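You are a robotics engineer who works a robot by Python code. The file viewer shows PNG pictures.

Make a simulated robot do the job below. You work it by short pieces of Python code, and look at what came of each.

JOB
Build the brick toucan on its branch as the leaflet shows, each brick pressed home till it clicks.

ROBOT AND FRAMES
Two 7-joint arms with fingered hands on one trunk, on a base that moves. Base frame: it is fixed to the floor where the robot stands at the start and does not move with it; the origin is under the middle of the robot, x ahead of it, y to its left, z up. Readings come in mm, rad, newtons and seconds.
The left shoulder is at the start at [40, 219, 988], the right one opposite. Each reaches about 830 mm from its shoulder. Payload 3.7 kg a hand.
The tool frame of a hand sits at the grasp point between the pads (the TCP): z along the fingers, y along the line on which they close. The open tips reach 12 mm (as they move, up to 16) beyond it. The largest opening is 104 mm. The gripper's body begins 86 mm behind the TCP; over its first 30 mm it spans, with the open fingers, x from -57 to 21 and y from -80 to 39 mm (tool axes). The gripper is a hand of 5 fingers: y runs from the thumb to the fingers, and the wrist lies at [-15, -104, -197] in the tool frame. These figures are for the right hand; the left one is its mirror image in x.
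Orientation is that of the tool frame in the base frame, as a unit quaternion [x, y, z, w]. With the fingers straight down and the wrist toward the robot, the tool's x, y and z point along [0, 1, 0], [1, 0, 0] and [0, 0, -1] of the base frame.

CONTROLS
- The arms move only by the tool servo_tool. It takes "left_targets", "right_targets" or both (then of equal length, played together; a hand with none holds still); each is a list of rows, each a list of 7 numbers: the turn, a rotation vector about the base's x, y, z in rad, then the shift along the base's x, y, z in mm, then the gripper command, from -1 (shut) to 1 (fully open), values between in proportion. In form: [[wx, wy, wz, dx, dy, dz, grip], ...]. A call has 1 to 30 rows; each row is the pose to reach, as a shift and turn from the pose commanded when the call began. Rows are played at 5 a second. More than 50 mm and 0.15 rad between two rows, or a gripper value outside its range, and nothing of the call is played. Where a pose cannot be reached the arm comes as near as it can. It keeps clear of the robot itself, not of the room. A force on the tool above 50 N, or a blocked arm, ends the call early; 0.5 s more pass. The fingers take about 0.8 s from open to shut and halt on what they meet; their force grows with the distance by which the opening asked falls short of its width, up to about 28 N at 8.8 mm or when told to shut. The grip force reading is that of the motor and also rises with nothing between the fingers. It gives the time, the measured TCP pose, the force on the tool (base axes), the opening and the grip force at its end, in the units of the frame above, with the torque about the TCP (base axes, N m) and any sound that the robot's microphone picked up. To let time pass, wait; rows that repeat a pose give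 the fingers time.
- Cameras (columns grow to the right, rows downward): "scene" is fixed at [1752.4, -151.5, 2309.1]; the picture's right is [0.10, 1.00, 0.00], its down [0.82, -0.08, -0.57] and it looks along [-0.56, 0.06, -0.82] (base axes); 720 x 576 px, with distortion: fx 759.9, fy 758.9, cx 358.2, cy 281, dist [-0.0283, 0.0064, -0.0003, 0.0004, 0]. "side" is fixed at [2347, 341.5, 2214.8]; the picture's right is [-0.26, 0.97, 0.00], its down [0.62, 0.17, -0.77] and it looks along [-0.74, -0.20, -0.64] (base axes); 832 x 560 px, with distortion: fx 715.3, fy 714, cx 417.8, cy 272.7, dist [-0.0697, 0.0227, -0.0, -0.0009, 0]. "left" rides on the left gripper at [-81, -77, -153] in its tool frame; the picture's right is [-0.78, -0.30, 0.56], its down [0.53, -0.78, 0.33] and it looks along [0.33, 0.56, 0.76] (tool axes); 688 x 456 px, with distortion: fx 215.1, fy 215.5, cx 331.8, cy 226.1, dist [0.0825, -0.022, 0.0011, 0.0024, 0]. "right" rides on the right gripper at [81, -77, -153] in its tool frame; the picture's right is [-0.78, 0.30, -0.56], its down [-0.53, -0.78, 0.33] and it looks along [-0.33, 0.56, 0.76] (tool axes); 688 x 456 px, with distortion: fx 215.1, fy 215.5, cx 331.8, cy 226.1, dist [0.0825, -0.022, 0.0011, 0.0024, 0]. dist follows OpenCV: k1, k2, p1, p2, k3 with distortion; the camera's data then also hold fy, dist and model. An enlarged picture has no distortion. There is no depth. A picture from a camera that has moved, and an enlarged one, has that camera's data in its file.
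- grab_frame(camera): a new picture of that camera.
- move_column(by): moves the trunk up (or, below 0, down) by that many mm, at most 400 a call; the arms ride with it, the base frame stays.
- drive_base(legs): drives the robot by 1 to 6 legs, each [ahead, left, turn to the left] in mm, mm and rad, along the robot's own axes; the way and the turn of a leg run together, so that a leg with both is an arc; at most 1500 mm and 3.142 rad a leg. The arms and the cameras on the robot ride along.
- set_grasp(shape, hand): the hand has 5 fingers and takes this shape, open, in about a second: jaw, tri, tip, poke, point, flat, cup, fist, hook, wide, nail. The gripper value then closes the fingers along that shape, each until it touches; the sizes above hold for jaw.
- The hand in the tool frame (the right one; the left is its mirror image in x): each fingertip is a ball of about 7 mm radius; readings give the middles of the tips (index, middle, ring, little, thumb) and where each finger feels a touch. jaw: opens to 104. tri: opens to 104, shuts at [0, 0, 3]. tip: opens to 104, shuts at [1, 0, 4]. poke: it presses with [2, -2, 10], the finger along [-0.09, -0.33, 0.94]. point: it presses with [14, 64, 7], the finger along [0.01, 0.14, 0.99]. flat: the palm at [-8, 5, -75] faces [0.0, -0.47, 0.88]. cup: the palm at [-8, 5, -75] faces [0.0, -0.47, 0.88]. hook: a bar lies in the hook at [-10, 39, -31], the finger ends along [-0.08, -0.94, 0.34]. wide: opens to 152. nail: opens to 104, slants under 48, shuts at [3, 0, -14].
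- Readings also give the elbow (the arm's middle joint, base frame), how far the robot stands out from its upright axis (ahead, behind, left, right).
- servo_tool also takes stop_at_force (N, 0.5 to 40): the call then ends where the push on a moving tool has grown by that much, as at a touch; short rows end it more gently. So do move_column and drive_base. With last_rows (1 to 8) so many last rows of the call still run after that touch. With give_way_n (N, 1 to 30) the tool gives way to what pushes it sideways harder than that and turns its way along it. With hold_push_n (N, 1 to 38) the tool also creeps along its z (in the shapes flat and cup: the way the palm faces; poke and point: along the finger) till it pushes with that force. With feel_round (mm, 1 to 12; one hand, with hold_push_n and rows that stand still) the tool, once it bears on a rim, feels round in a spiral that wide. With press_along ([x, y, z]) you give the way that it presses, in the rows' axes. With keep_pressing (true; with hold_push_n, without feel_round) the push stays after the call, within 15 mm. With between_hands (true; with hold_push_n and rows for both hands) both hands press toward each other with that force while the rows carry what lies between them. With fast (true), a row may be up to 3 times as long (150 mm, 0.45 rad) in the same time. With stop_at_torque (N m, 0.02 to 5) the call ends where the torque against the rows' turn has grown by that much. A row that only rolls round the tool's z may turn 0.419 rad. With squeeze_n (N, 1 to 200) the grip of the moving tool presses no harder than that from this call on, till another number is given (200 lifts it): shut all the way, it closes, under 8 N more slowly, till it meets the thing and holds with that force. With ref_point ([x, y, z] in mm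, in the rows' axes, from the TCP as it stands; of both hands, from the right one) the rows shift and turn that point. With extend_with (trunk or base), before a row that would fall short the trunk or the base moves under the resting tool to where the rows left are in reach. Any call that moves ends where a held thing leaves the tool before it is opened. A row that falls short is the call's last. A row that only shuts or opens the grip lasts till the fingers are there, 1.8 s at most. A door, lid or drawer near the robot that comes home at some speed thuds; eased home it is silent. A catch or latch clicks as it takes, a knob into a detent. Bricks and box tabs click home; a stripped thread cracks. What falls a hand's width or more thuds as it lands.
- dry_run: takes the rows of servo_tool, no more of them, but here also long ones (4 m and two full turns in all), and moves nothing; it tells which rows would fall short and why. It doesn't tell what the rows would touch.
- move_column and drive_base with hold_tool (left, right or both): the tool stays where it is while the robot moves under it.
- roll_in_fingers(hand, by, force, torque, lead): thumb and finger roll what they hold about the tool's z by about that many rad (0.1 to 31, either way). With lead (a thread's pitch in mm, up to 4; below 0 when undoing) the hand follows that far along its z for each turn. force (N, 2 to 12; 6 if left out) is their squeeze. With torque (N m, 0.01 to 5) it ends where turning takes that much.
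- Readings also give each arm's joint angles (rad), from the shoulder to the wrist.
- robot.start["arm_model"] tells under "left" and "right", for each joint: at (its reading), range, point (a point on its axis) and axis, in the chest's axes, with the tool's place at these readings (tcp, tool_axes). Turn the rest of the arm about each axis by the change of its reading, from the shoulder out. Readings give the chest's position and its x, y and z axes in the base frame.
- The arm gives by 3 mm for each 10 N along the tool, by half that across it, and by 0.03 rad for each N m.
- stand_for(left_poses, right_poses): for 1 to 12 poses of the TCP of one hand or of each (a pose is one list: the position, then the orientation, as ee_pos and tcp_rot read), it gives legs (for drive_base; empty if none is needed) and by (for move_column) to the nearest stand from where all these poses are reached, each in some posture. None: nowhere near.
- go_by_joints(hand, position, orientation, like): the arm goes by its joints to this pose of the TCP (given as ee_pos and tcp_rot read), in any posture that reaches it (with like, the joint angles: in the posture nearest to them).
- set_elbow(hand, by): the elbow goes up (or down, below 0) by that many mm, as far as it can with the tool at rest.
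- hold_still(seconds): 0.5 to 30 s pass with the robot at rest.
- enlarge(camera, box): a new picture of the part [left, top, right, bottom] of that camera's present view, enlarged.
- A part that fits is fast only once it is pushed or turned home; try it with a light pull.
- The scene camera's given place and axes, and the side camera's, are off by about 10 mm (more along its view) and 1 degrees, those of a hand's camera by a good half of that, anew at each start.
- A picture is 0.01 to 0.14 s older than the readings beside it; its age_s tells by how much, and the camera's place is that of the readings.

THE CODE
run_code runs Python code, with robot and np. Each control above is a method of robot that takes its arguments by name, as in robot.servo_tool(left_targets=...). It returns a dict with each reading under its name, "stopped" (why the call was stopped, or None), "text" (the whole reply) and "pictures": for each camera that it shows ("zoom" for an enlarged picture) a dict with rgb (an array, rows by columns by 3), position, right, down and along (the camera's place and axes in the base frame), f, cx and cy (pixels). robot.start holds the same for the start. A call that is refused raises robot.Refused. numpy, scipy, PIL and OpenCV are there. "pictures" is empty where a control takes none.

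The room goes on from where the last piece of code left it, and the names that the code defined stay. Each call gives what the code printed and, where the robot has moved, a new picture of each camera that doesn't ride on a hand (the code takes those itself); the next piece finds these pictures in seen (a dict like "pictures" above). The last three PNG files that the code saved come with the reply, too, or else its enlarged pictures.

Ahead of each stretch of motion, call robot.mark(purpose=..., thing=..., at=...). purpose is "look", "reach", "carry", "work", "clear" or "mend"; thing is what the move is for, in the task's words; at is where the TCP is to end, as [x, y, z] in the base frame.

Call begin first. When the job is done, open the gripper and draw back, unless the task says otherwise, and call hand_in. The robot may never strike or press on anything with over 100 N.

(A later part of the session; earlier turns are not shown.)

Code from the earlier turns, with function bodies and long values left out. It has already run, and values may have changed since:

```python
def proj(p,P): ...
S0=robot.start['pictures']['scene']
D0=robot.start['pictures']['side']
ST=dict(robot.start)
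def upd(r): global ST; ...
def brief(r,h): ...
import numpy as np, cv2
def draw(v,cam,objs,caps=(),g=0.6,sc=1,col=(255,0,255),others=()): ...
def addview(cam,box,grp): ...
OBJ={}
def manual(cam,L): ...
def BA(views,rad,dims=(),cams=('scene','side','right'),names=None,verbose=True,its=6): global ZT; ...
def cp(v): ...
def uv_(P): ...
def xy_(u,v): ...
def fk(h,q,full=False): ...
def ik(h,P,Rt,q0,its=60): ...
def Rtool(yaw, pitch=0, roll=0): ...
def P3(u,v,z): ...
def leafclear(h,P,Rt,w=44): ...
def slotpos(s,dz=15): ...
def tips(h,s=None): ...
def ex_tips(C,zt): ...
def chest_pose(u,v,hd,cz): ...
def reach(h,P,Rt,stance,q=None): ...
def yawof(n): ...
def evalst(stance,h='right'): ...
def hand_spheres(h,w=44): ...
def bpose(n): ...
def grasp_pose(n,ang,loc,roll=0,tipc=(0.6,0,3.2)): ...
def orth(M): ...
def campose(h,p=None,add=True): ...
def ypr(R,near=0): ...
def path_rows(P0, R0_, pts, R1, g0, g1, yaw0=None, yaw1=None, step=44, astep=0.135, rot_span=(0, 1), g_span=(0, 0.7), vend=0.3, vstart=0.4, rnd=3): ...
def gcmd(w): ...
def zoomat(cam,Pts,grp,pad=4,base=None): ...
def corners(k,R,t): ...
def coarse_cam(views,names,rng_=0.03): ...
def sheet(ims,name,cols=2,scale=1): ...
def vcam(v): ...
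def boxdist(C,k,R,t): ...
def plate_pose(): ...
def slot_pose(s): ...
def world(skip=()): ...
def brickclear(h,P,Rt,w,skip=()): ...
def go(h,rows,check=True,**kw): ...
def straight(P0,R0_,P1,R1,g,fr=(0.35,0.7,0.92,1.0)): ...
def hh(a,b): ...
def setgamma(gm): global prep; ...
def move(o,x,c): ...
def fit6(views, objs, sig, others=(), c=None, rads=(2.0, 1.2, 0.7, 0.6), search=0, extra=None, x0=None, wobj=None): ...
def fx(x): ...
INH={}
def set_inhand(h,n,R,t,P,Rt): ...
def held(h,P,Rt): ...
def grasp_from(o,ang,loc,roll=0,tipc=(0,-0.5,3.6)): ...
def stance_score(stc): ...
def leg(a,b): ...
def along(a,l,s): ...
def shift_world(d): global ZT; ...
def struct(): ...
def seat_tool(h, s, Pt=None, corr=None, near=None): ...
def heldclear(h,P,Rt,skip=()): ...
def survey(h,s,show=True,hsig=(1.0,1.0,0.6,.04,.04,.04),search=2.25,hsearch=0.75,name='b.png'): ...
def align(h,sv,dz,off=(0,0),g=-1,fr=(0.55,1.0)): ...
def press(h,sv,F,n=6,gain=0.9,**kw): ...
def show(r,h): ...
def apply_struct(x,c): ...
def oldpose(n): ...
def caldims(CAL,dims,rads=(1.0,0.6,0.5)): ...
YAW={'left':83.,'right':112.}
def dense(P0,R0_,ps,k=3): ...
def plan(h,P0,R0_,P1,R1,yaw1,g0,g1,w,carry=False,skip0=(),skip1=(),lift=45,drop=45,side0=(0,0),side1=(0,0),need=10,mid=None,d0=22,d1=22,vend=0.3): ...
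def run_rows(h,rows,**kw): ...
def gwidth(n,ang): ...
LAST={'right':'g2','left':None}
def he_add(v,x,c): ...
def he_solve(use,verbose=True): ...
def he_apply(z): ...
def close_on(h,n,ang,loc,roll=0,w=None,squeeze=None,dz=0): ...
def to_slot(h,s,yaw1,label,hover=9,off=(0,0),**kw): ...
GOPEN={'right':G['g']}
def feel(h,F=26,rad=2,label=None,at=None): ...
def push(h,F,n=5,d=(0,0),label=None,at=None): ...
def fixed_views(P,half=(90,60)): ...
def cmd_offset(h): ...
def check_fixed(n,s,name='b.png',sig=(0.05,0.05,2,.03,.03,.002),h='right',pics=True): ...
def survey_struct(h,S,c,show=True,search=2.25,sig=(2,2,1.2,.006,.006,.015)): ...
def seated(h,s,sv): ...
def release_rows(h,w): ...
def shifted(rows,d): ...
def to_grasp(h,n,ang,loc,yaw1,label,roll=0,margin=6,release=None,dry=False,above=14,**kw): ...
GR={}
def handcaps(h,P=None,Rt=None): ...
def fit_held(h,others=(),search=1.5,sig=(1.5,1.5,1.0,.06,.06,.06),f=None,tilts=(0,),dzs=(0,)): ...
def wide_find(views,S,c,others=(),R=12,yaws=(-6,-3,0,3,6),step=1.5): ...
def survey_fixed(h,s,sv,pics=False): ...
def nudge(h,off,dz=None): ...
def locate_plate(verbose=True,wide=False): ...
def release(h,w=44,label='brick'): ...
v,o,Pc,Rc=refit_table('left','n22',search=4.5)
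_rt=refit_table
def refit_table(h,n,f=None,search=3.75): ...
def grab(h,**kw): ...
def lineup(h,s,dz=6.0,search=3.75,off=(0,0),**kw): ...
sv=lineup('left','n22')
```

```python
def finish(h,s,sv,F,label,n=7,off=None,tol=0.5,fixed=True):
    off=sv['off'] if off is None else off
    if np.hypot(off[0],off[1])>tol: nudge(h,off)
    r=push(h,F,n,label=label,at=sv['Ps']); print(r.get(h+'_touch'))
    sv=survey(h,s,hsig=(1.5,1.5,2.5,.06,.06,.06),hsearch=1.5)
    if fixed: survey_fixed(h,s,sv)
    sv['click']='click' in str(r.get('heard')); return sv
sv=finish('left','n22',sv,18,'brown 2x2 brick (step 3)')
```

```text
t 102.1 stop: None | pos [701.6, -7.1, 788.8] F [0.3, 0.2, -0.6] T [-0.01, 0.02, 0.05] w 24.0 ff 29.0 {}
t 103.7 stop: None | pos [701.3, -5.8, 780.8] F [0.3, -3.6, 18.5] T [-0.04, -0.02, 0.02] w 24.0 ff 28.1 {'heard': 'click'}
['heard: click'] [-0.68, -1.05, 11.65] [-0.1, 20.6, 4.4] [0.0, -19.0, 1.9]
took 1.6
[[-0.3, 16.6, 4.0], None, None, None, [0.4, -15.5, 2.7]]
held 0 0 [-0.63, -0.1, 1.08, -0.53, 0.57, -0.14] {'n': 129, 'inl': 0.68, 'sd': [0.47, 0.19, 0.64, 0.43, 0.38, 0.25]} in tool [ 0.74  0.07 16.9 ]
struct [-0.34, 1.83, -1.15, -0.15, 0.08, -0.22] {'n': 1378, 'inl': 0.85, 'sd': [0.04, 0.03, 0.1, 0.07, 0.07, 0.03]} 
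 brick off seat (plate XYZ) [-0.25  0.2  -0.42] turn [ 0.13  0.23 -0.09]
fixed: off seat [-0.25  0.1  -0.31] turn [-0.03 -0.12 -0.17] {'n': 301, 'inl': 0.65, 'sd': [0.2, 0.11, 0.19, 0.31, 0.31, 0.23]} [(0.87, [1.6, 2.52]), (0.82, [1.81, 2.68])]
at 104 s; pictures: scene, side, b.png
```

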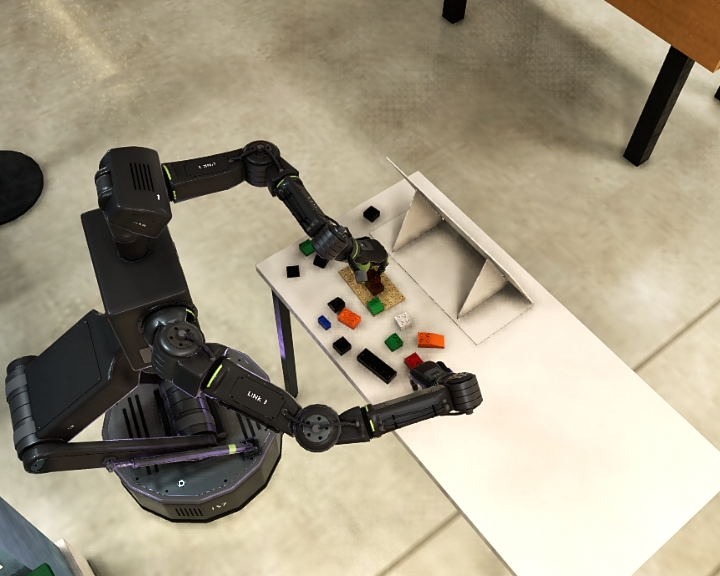

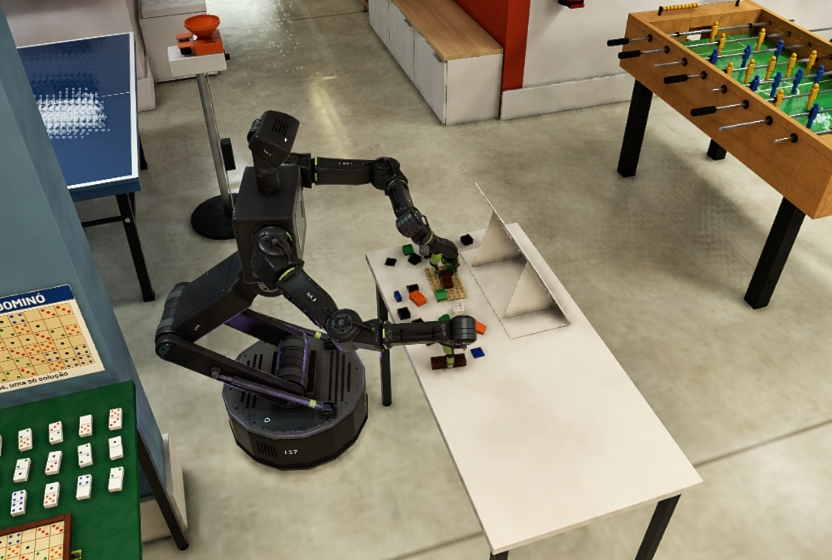

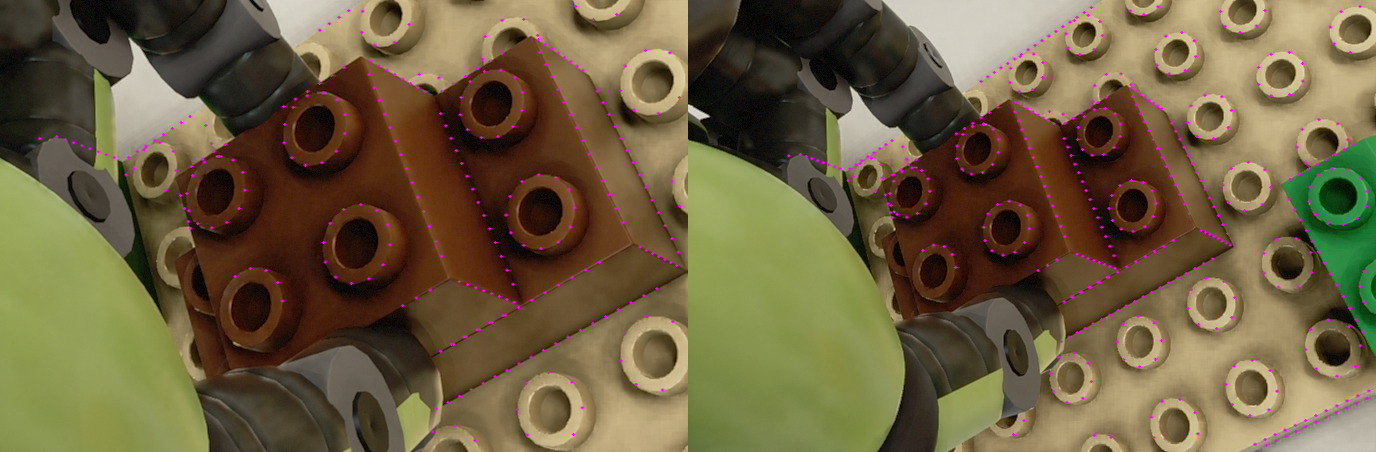

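```python
seated('left','n22',sv)
def release_rows(h,w):
    co=cmd_offset(h).mean(0); u=max(0,-co[2]-0.5)
    rows=([[0,0,0,0,0,u*0.6,-1]] if u>3 else [])+[[0,0,0,0,0,u,gcmd(w)],[0,0,0,0,0,u+1.0,gcmd(w)]]
    return [[float(x) for x in r] for r in rows],co
def withdraw(h,P1,R1,yaw1,label,w=46,**kw):
    P0,R0_=campose(h); rows,ps=plan(h,P0,R0_,np.array(P1,float),R1,yaw1,gcmd(w),gcmd(w),w,skip0=(LAST[h],),drop=0,d1=1,**kw)
    pre,co=release_rows(h,w); rows=pre+shifted(rows,-co)
    robot.mark(purpose='clear',thing=label,at=[float(x) for x in P1]); r=go(h,rows); GOPEN[h]=gcmd(w); YAW[h]=yaw1; print(r.get('heard'))
withdraw('left',[335,-275,860],Rtool(85),85,'brown 2x2 brick',lift=55,d0=30)
locate_plate()
vh,oh=grab('right')
sheet([draw(vh,vcam(vh),[oh],vh['caps'])],'b.png',1)
```

```text
plan rows 13 extra 0 clear [28, 30, 55, 66, 70, 74, 93, 118, 147, 181, 212, 234, 246] leaf 92 other hand 213
t 107.9 stop: None | pos [333.3, -274.0, 859.8] F [0.0, -0.6, -0.4] T [-0.03, 0.0, 0.01] w 46.7 ff 0.0 {}
None
plate [1.54, 0.74, -0.59, -0.01, 0.05, -0.0] {'n': 3192, 'inl': 0.76, 'sd': [0.06, 0.02, 0.07, 0.04, 0.03, 0.02]} -> [702.06  -5.55] 28.68
n26 on table [0.9, 0.58, 0.2, -0.01, 0.04, 0.0] {'n': 345, 'inl': 0.9, 'sd': [0.1, 0.06, 0.16, 0.1, 0.1, 0.08]}
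to go (tool axes) [-2.39  0.84 12.86]
t 109.7 stop: None | pos [1028.7, 79.6, 758.4] F [-0.1, 0.1, -0.5] T [0.0, 0.01, 0.0] w 26.9 ff 28.4 {}
grasp error (tool axes) [-0.62  0.31  0.28] [3.0, 21.2, 4.4] [-0.4, -19.0, 2.2] [[2.2, 16.6, 3.6], None, None, None, [-0.2, -14.6, 2.9]]
held 0 0 [-0.97, -0.67, 0.16, 0.24, -0.95, 2.3] {'n': 305, 'inl': 0.88, 'sd': [0.12, 0.06, 0.18, 0.2, 0.21, 0.12]} in tool [ 0.83  0.17 17.64]
at 110 s; pictures: scene, side, b.png
```

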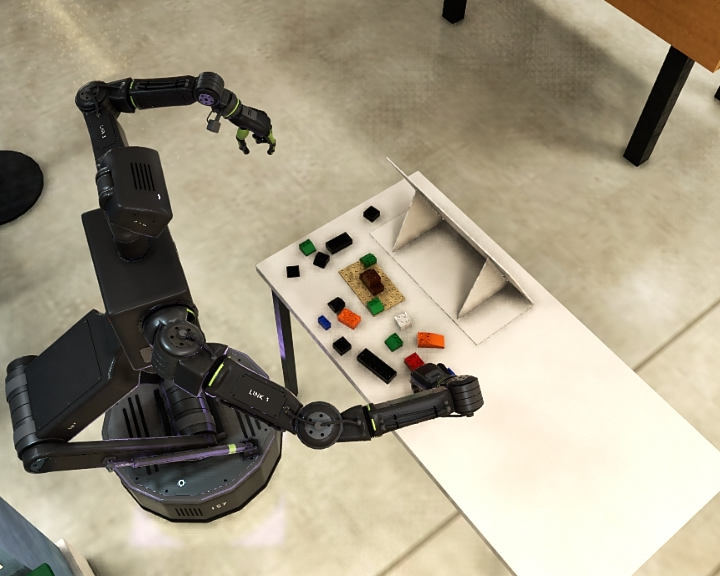

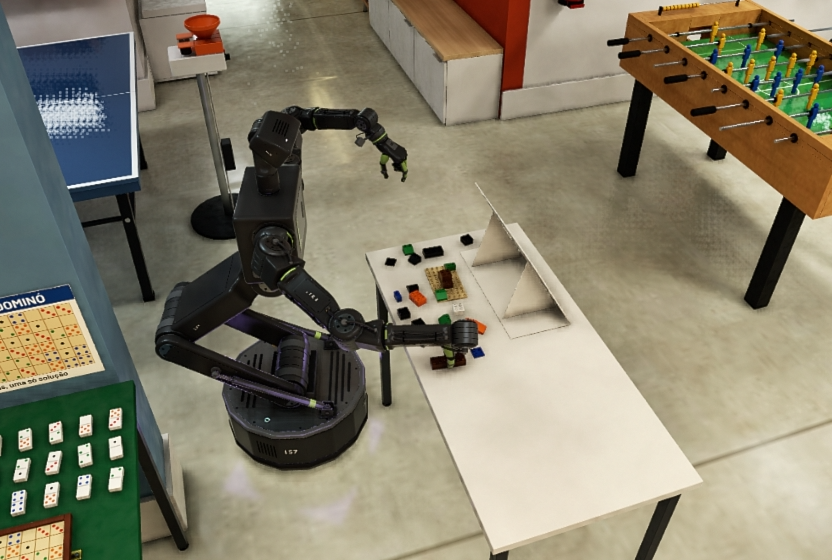

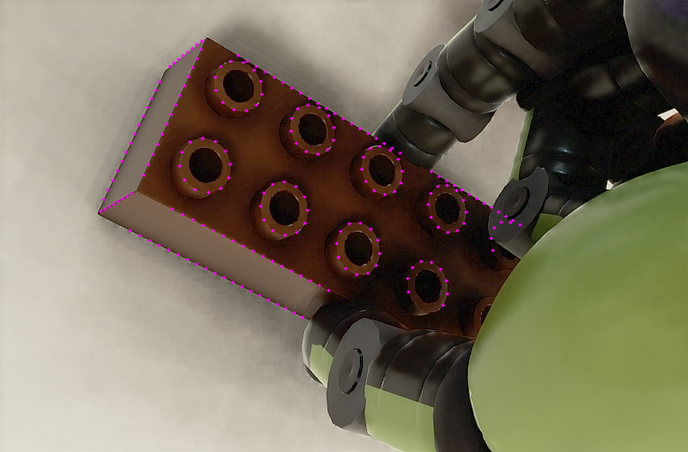

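```python
to_slot('right','n26',209,'long brown 2x6 brick, the branch (step 4)',hover=11,lift=55)
sv=lineup('right','n26'); off=survey_fixed('right','n26',sv)
```

```text
seat tool [702.04  -4.66 802.17] [206.67  -0.69  -0.1 ] finger room at seat 4.6
plan rows 11 extra 0 clear [30, 30, 38, 46, 53, 58, 57, 43, 38, 20, 7] leaf 91 other hand 374
t 113.1 stop: None | pos [700.1, -4.1, 812.6] F [0.4, 1.2, 0.0] T [0.01, -0.03, 0.0] w 22.7 ff 28.0 {}
[1.304, 0.408, -0.997, 1.208, 1.719, -1.536, -0.977]
held 0 0 [0.07, -0.07, 0.07, -0.68, 0.23, -6.94] {'n': 296, 'inl': 0.9, 'sd': [0.15, 0.06, 0.21, 0.23, 0.23, 0.13]} in tool [ 0.99  0.37 17.56]
struct [0.83, -0.97, 0.95, -0.13, 0.01, -0.04] {'n': 1797, 'inl': 0.86, 'sd': [0.04, 0.05, 0.11, 0.07, 0.08, 0.03]} 
 brick off seat (plate XYZ) [-1.75  0.89 11.01] turn [-0.24  0.69 -7.45]
Traceback (most recent call last):
  File "code64", line 3, in <module>
    sv=lineup('right','n26'); off=survey_fixed('right','n26',sv)
  File "code61", line 8, in lineup
    assert sv['info']['inl']>0.5 and np.abs(sv['off'][:2]-off).max()<6 and np.abs(sv['ang']).max()<6,'check the fit'
           ^^^^^^^^^^^^^^^^^^^^^^^^^^^^^^^^^^^^^^^^^^^^^^^^^^^^^^^^^^^^^^^^^^^^^^^^^^^^^^^^^^^^^^^^^
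AssertionError: check the fit
at 113 s; pictures: scene, side, b.png
```

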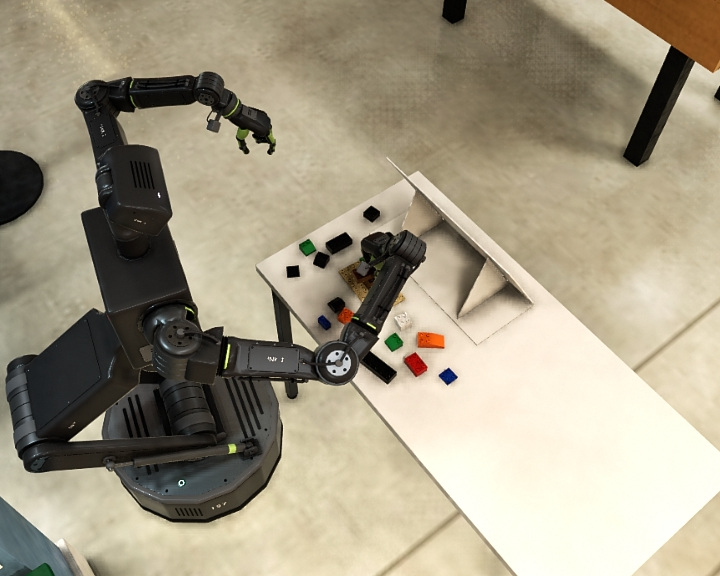

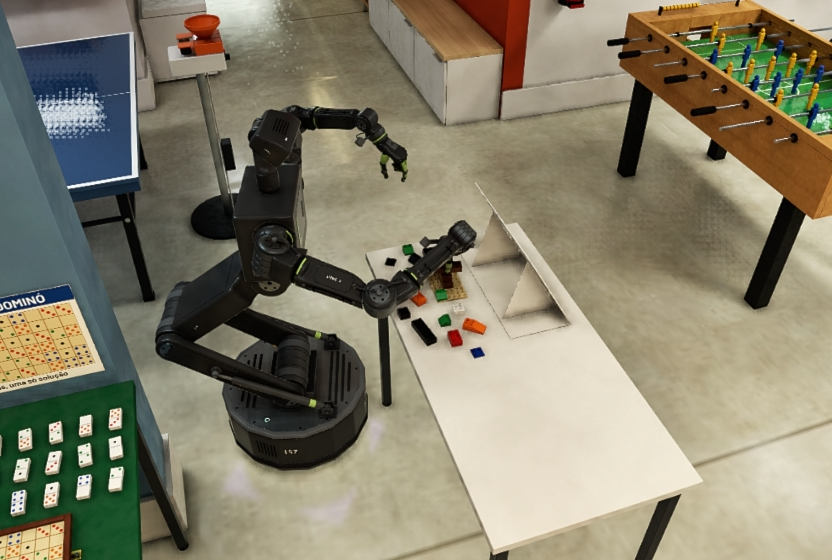

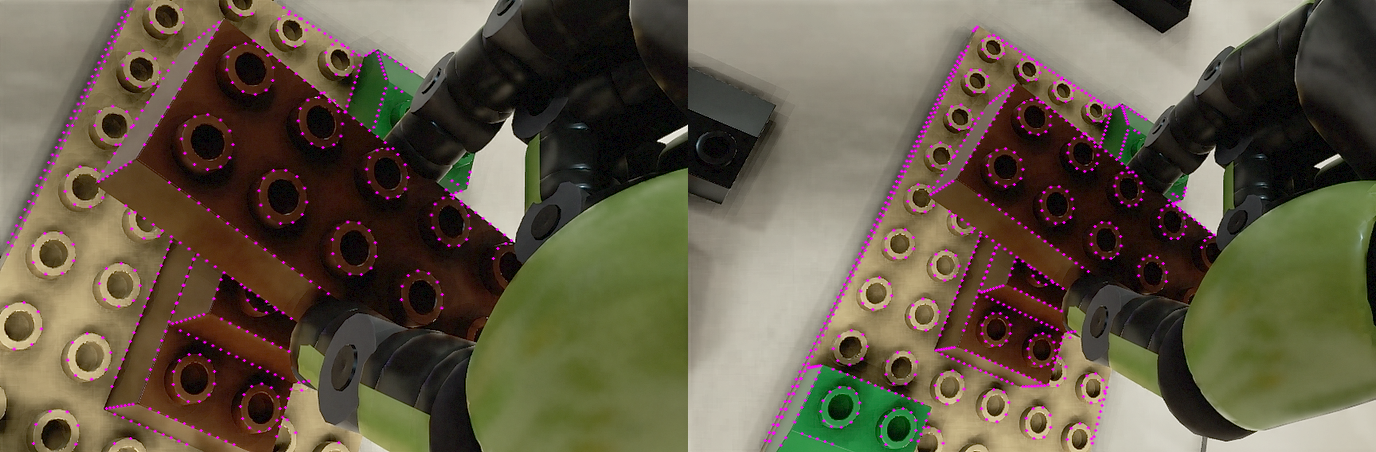

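```python
def lineup(h,s,dz=6.0,search=3.75,off=(0,0),sv=None,**kw):
    if sv is None:
        sv=survey(h,s,search=search,hsearch=1.5,show=True,**kw)
        assert sv['info']['inl']>0.5 and np.abs(sv['off'][:2]-off).max()<6 and np.abs(sv['ang']).max()<8.4,'check the fit'
    apply_struct(sv['x'],sv['c'])
    go(h,align(h,sv,dz,off=off),check=False)
    return survey(h,s,search=1.5,hsearch=0.75,**kw)
sv=lineup('right','n26',sv=sv); off=survey_fixed('right','n26',sv); print(ST['right_fingertips'])
```

```text
t 113.8 stop: None | pos [699.7, -2.4, 821.0] F [0.4, -0.5, -0.2] T [-0.02, 0.0, -0.02] w 22.6 ff 28.3 {}
held 0 0 [-0.35, 0.55, -0.01, 0.67, 0.23, 2.48] {'n': 297, 'inl': 0.91, 'sd': [0.16, 0.07, 0.22, 0.26, 0.26, 0.15]} in tool [ 0.19  0.37 17.58]
struct [0.72, -2.08, -0.37, -0.14, -0.01, 0.28] {'n': 1879, 'inl': 0.84, 'sd': [0.04, 0.05, 0.11, 0.07, 0.08, 0.03]} 
 brick off seat (plate XYZ) [-2.01  1.7  18.95] turn [ 0.39  0.55 -4.51]
fixed: off seat [-2.05  1.56 18.95] turn [ 0.07  0.24 -4.43] {'n': 457, 'inl': 0.56, 'sd': [0.21, 0.09, 0.21, 0.19, 0.24, 0.17]} [(0.62, [0.95, -1.74]), (0.75, [1.03, -1.61])]
[[0.2, 19.9, 3.3], [-9.1, -2.5, -57.3], [-25.4, -4.1, -65.0], [-37.4, -4.6, -70.5], [0.7, -19.1, 2.6]]
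at 114 s; pictures: scene, side, b.png
```

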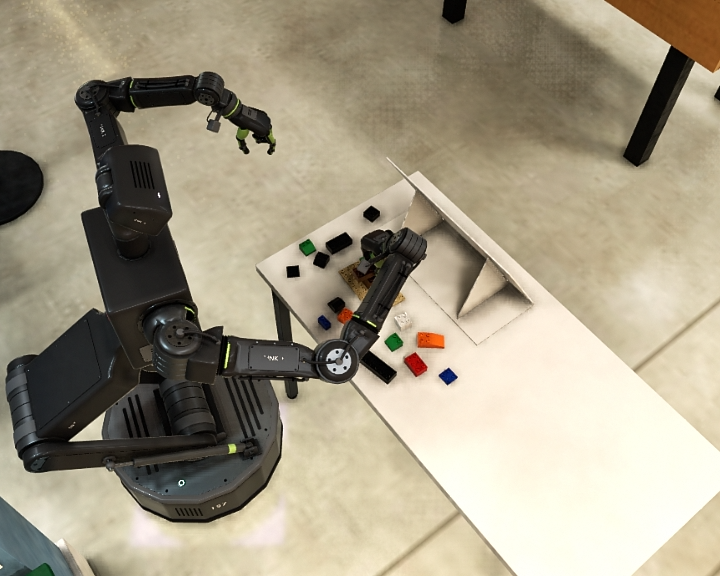

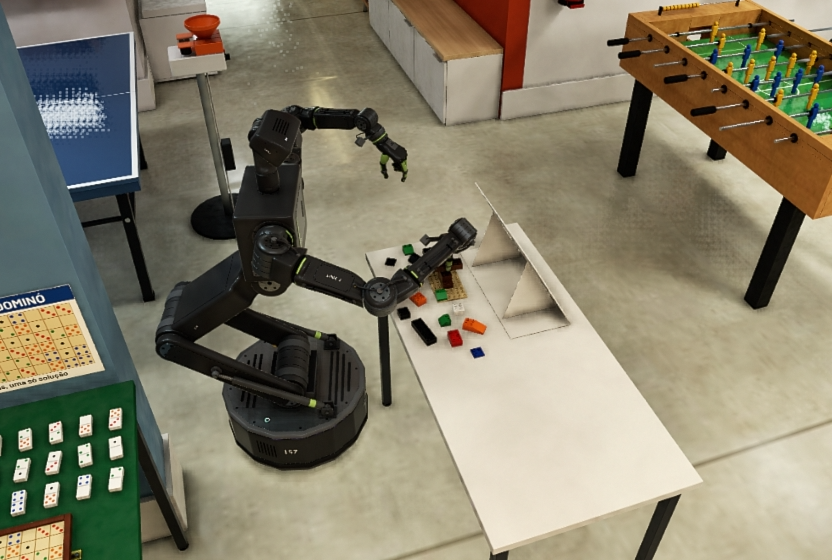

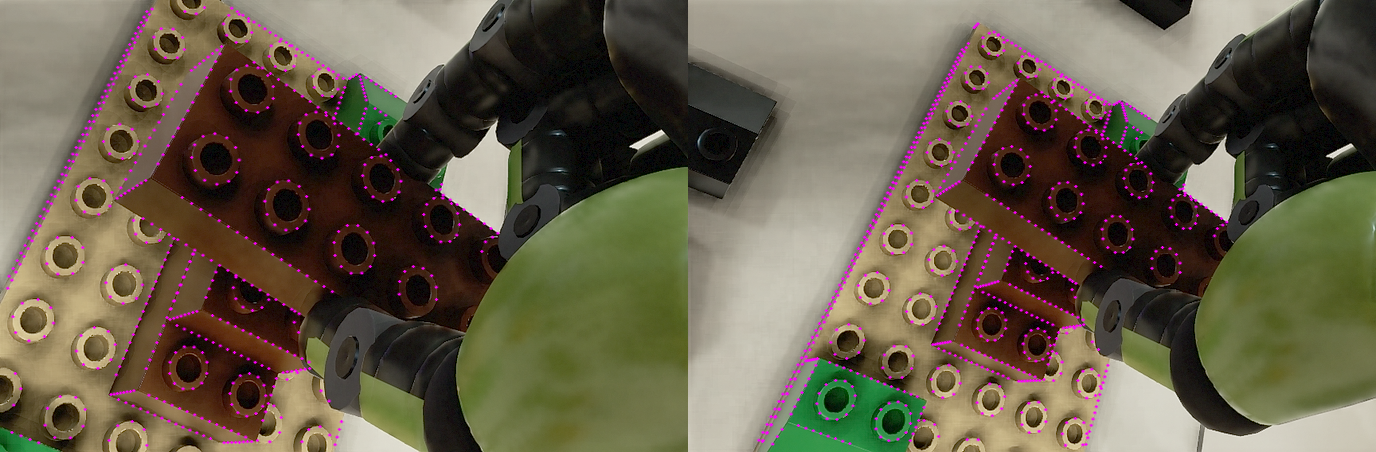

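```python
apply_struct(sv['x'],sv['c'])
go('right',align('right',sv,6.0,fr=(0.5,0.85,1.0)),check=False)
sv=survey('right','n26',search=1.5,hsearch=1.5); off=survey_fixed('right','n26',sv); print(ST['right_fingertips'])
```

```text
t 114.9 stop: None | pos [704.2, -4.6, 808.4] F [-0.6, 0.2, -0.9] T [0.01, 0.01, 0.0] w 22.6 ff 27.4 {}
held 0 0 [-0.05, 0.04, -0.1, -0.0, 0.06, 0.3] {'n': 295, 'inl': 0.91, 'sd': [0.15, 0.05, 0.22, 0.24, 0.26, 0.13]} in tool [ 0.13  0.4  17.68]
struct [1.44, 0.09, -0.6, -0.09, -0.11, -0.04] {'n': 1845, 'inl': 0.86, 'sd': [0.04, 0.05, 0.11, 0.07, 0.08, 0.03]} 
 brick off seat (plate XYZ) [ 0.71 -0.86  5.21] turn [-0.11 -0.13  0.11]
fixed: off seat [ 0.75 -1.07  5.39] turn [-0.35 -0.41  0.22] {'n': 461, 'inl': 0.62, 'sd': [0.21, 0.1, 0.2, 0.18, 0.24, 0.16]} [(0.63, [0.21, 0.45]), (0.73, [0.32, 0.58])]
[[0.2, 19.9, 3.3], [-9.1, -2.5, -57.3], [-25.4, -4.1, -65.0], [-37.4, -4.6, -70.5], [0.7, -19.1, 2.6]]
at 115 s; pictures: scene, side, b.png
```

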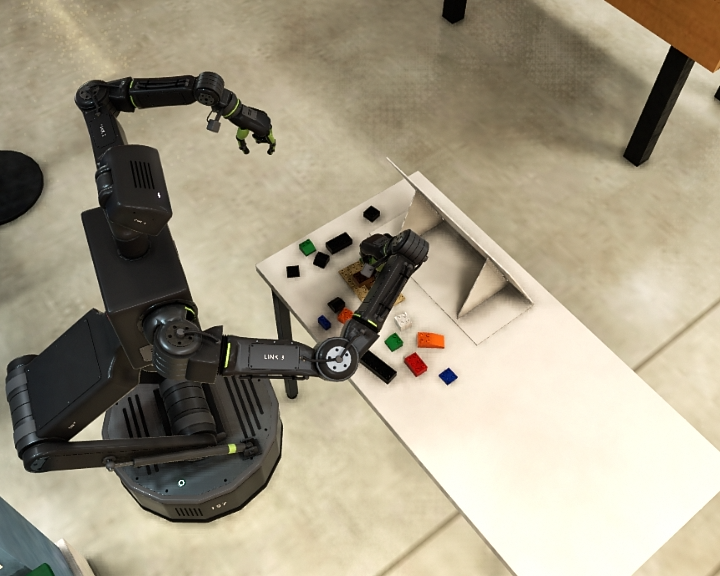

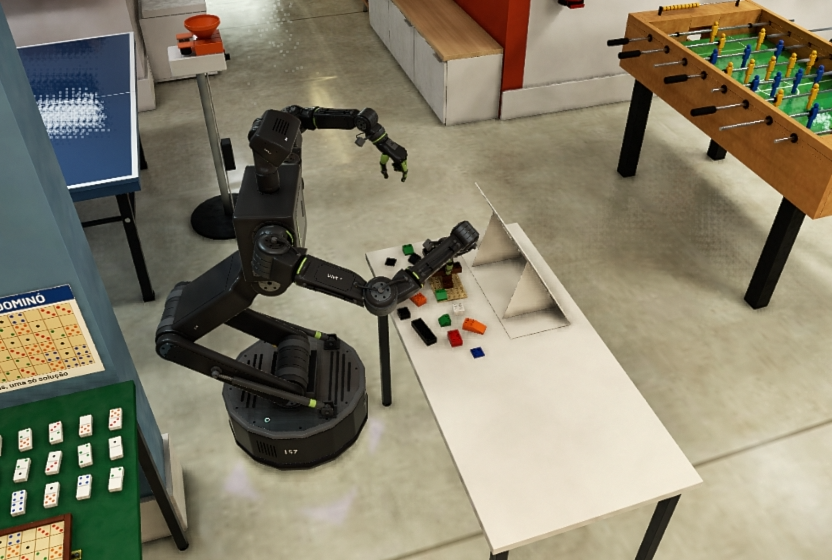

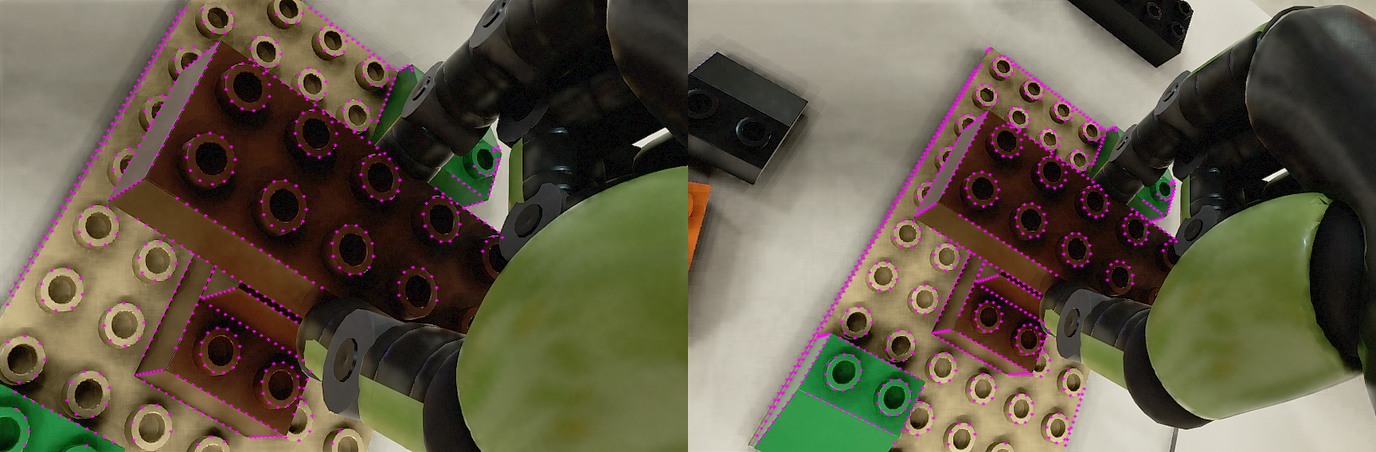

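```python
sv=finish('right','n26',sv,18,'long brown 2x6 brick (step 4)')
```

```text
t 115.4 stop: None | pos [701.3, -3.4, 807.5] F [-0.1, 0.5, 0.3] T [0.0, 0.0, -0.03] w 23.1 ff 28.0 {}
t 117.1 stop: None | pos [701.3, -2.8, 804.0] F [-0.5, 2.3, 17.7] T [0.06, -0.01, 0.01] w 24.8 ff 28.2 {}
[] [-0.28, 1.67, 13.68] [1.6, 19.4, 2.7] [-3.7, -19.6, 1.9]
took 1.7
[[0.7, 16.1, 2.6], None, None, None, [-4.4, -16.1, 2.4]]
held 0 0 [-0.02, 1.99, 1.69, -0.45, -0.23, 12.44] {'n': 311, 'inl': 0.81, 'sd': [0.18, 0.07, 0.24, 0.24, 0.27, 0.12]} in tool [-1.37 -0.62 15.99]
struct [0.75, 0.3, 0.53, 0.02, -0.09, -0.07] {'n': 1877, 'inl': 0.85, 'sd': [0.04, 0.05, 0.11, 0.07, 0.08, 0.03]} 
 brick off seat (plate XYZ) [-0.02  3.1   3.99] turn [ 0.1   0.2  12.66]
fixed: off seat [-0.    2.92  4.15] turn [-0.09  0.01 12.78] {'n': 459, 'inl': 0.56, 'sd': [0.18, 0.09, 0.17, 0.2, 0.21, 0.13]} [(0.63, [0.25, 0.44]), (0.71, [0.33, 0.56])]
at 117 s; pictures: scene, side, b.png
```

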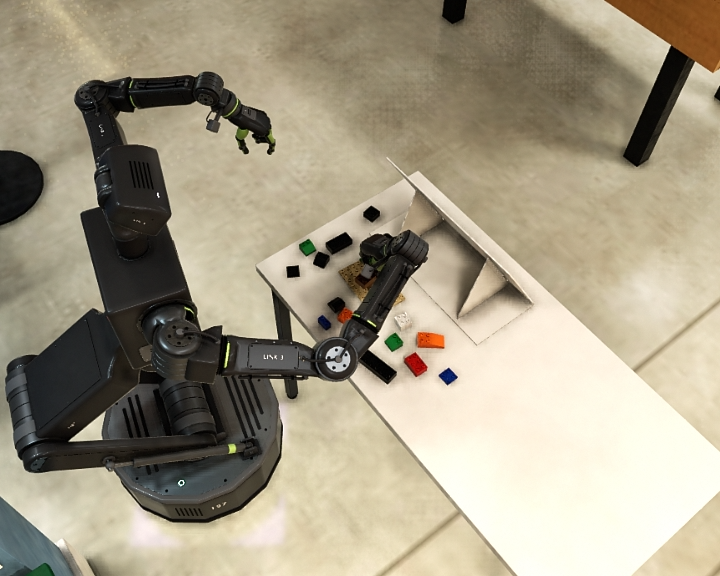

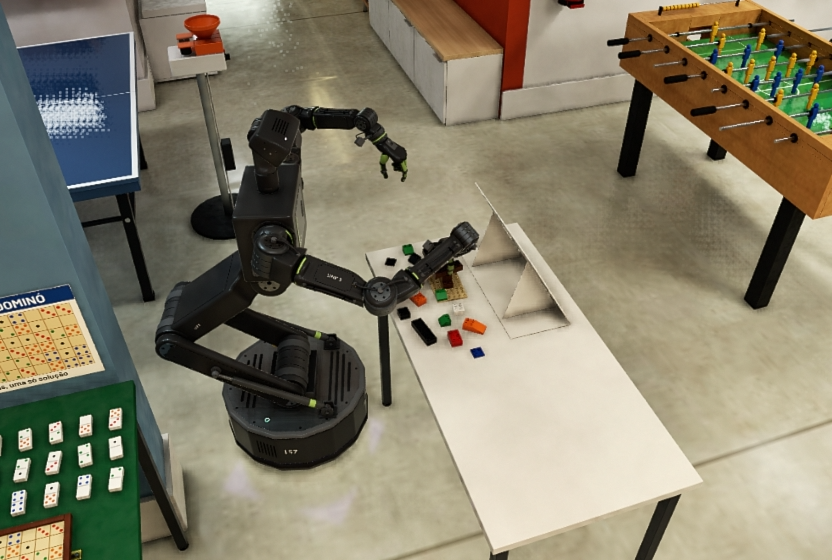

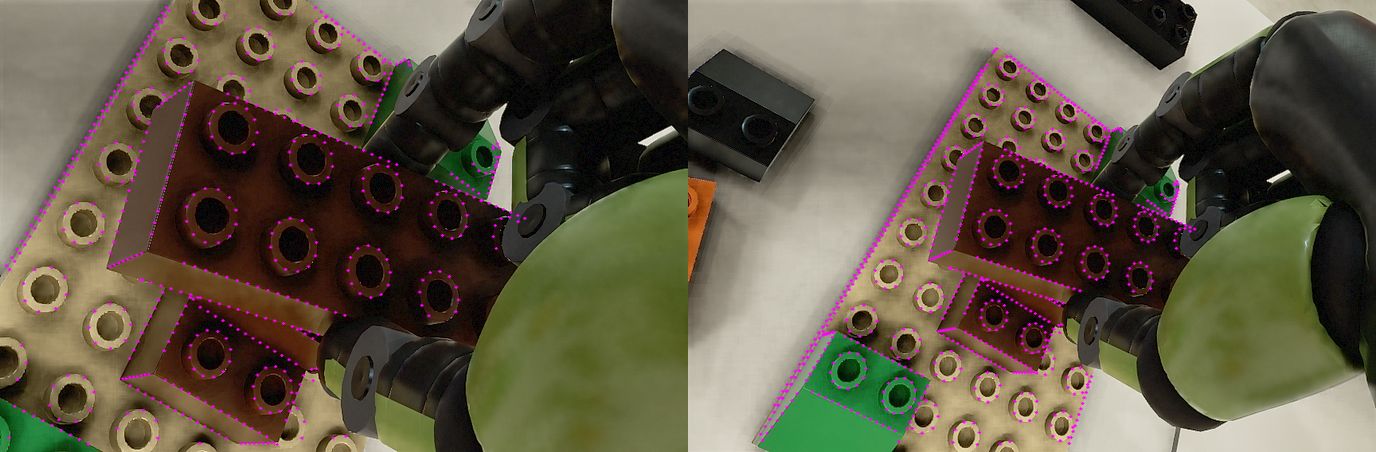

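```python
co=cmd_offset('right').mean(0); print(co)
robot.mark(purpose='mend',thing='long brown 2x6 brick (step 4): line it up again',at=[float(x) for x in sv['Ps']])
u=-co[2]
r=go('right',[[0,0,0,0,0,float(u*0.6),-1],[0,0,0,0,0,float(u+1),-1],[0,0,0,0,0,float(u+3.5),-1]],check=False,squeeze_n=15); print(r['right_fingertips'],r['right_touch'])
vh,oh=fit_held('right',sig=(2,2,1.5,.04,.04,.15),others=struct())
sv=survey('right','n26',search=1.5,hsearch=1.5)
```

```text
[ -0.02   0.38 -11.9 ]
t 118.2 stop: None | pos [702.7, -4.2, 809.8] F [-0.2, 0.1, -0.1] T [0.0, 0.03, -0.01] w 24.2 ff 15.8 {}
[[-0.4, 20.3, 4.7], [-9.1, -2.5, -57.3], [-25.4, -4.1, -65.0], [-37.4, -4.6, -70.5], [-0.9, -20.7, 3.0]] [[0.2, 16.1, 4.1], None, None, None, [-1.3, -15.7, 2.9]]
held 0 0 [0.04, -1.02, -1.54, 0.55, 0.18, -9.67] {'n': 304, 'inl': 0.9, 'sd': [0.13, 0.06, 0.19, 0.21, 0.2, 0.11]} in tool [-0.49 -0.38 17.53]
held 0 0 [-0.04, -0.02, -0.04, 0.03, 0.04, -0.04] {'n': 302, 'inl': 0.89, 'sd': [0.15, 0.06, 0.21, 0.25, 0.25, 0.13]} in tool [-0.51 -0.33 17.57]
struct [1.0, 0.45, 0.53, -0.1, 0.02, -0.03] {'n': 1848, 'inl': 0.85, 'sd': [0.04, 0.05, 0.11, 0.07, 0.08, 0.03]} 
 brick off seat (plate XYZ) [1.41 1.72 6.79] turn [-0.06 -0.09  2.8 ]
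at 118 s; pictures: scene, side, b.png
```

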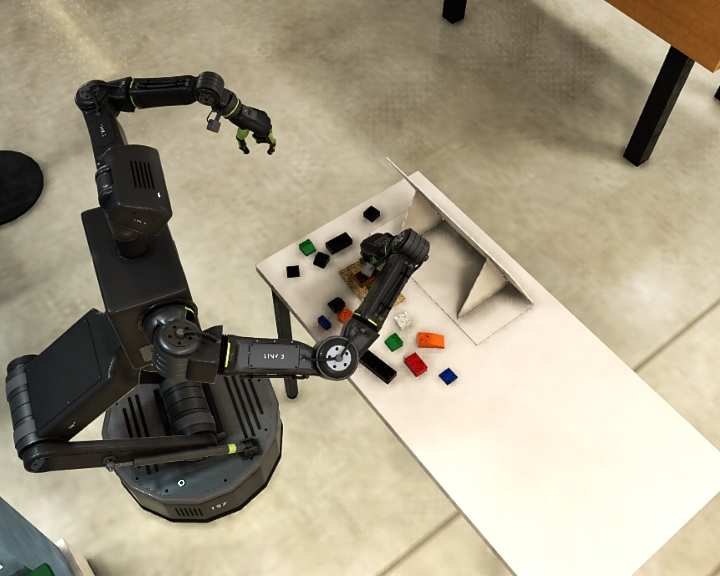

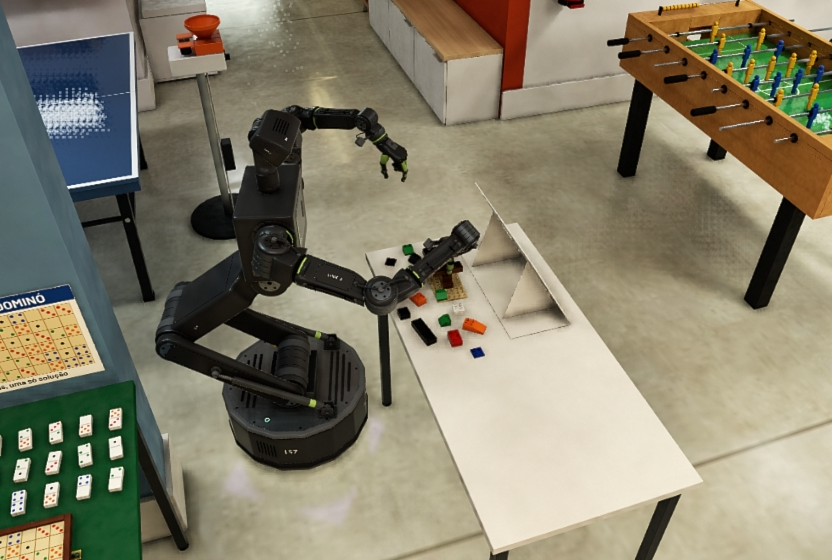

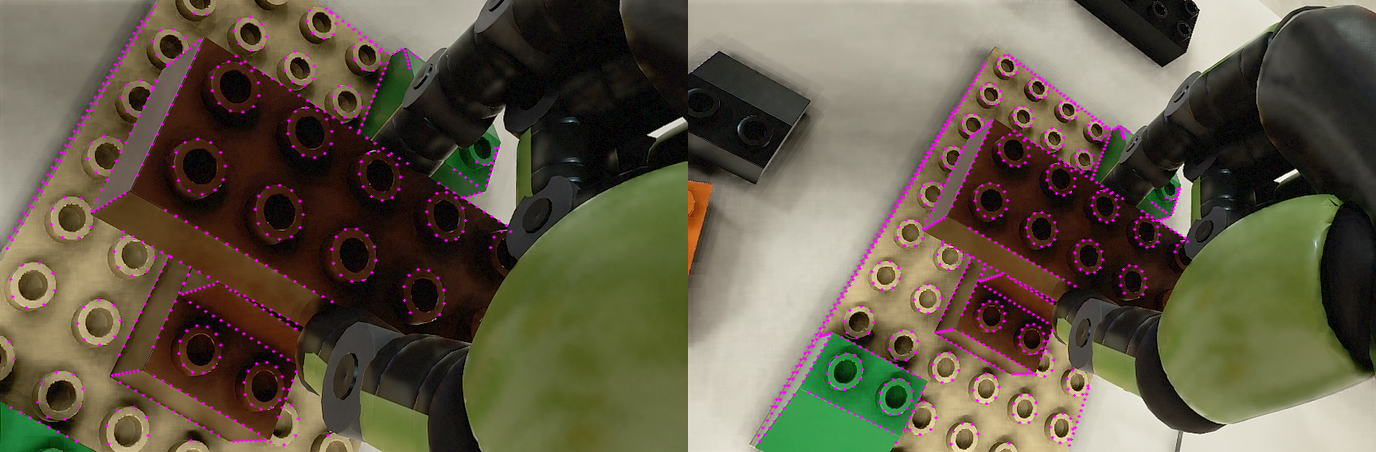

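```python
go('right',align('right',sv,5.6,fr=(1.0,)),check=False)
sv=survey('right','n26',search=1.5,hsearch=0.75); print(ST['right_fingertips'])
```

```text
t 118.9 stop: None | pos [702.2, -7.7, 808.6] F [0.8, -0.4, 0.2] T [0.01, -0.02, 0.01] w 24.6 ff 15.0 {}
held 0 0 [-0.03, 0.49, -0.0, 0.45, -0.39, 5.18] {'n': 305, 'inl': 0.88, 'sd': [0.14, 0.06, 0.2, 0.22, 0.23, 0.12]} in tool [-1.04 -0.63 17.56]
struct [0.9, 0.14, 0.87, -0.05, 0.02, 0.05] {'n': 1820, 'inl': 0.87, 'sd': [0.04, 0.05, 0.11, 0.07, 0.08, 0.03]} 
 brick off seat (plate XYZ) [ 0.17 -0.4   6.35] turn [ 0.14 -0.67  5.49]
[[2.0, 20.5, 3.7], [-9.1, -2.5, -57.3], [-25.4, -4.1, -65.0], [-37.4, -4.6, -70.5], [-2.6, -20.6, 3.2]]
at 119 s; pictures: scene, side, b.png
```

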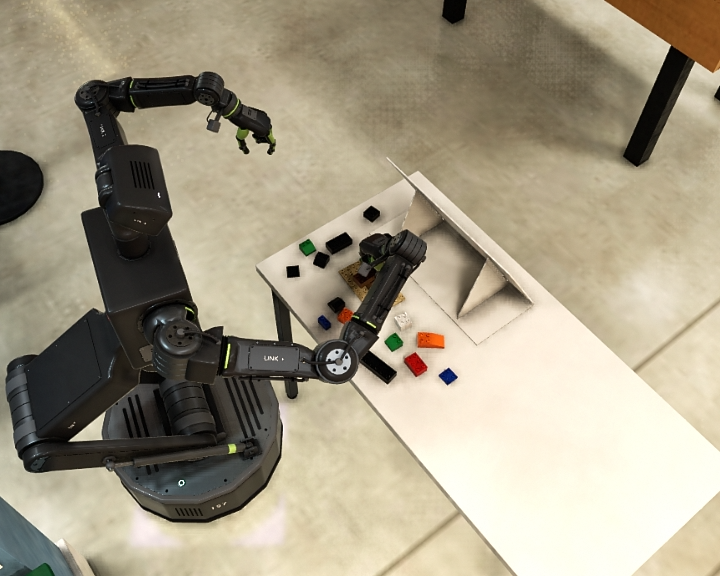

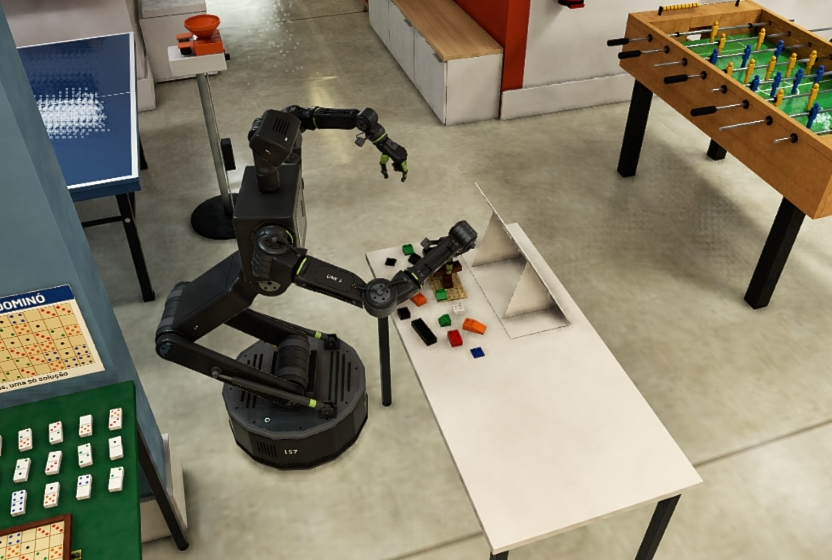

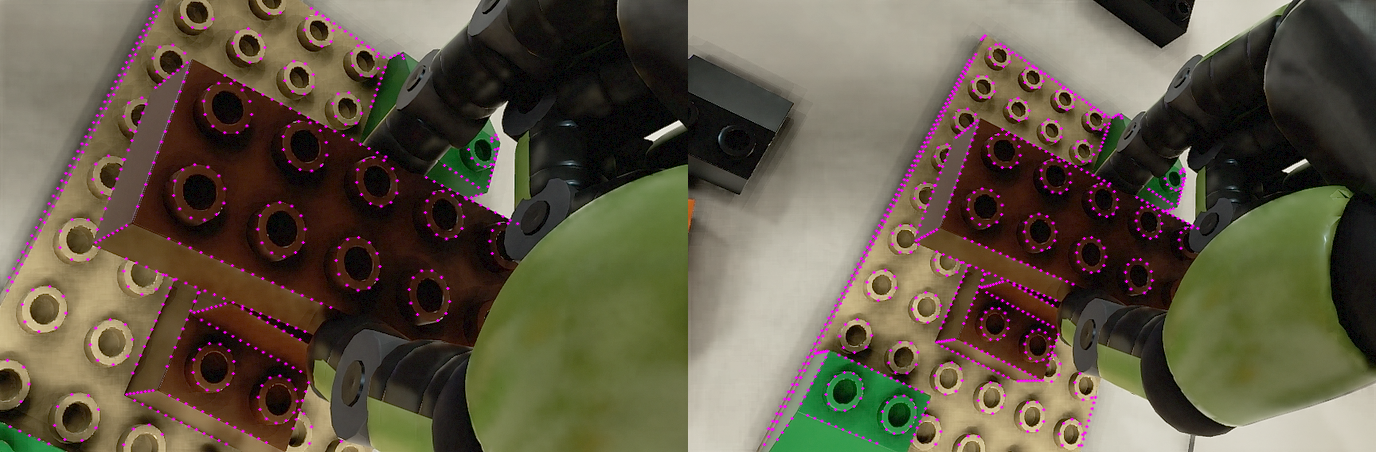

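```python
def inyaw(h):
    k,R,t=INH[h]; a=np.degrees(np.arctan2(R[1,0],R[0,0])); return round((a+45)%90-45,2)
print(inyaw('right'))
for i in range(3):
    vh,oh=fit_held('right',sig=(2,2,1.5,.04,.04,.15),others=struct(),search=0); print(inyaw('right'),vh['p'].get('age_s'))
r=upd(robot.hold_still(seconds=0.6)); brief(r,'right'); print(r['right_fingertips'])
vh,oh=fit_held('right',sig=(2,2,1.5,.04,.04,.15),others=struct()); print(inyaw('right'))
```

```text
-5.76
held 0 0 [-0.02, -0.0, -0.01, -0.0, -0.01, 0.02] {'n': 307, 'inl': 0.9, 'sd': [0.13, 0.05, 0.19, 0.2, 0.22, 0.1]} in tool [-1.04 -0.61 17.58]
-5.78 0.043
held 0 0 [0.0, -0.0, 0.0, -0.0, 0.01, -0.0] {'n': 308, 'inl': 0.89, 'sd': [0.14, 0.06, 0.2, 0.2, 0.22, 0.1]} in tool [-1.04 -0.61 17.58]
-5.78 0.043
held 0 0 [-0.0, -0.0, -0.0, -0.0, -0.0, 0.0] {'n': 308, 'inl': 0.88, 'sd': [0.13, 0.05, 0.2, 0.2, 0.22, 0.1]} in tool [-1.04 -0.61 17.58]
-5.78 0.043
t 119.5 stop: None | pos [702.3, -7.6, 808.4] F [-0.7, 1.0, -0.4] T [-0.01, 0.0, -0.03] w 24.6 ff 14.9 {}
[[2.0, 20.5, 3.7], [-9.1, -2.5, -57.3], [-25.4, -4.1, -65.0], [-37.4, -4.6, -70.5], [-2.6, -20.6, 3.2]]
held 0 0 [0.1, 0.11, -0.02, -0.05, 0.13, 0.27] {'n': 309, 'inl': 0.89, 'sd': [0.14, 0.06, 0.21, 0.21, 0.23, 0.11]} in tool [-1.09 -0.71 17.6 ]
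-6.05
at 119 s; pictures: scene, side, 464_zoom.png, 466_zoom.png, 469_zoom.png
```

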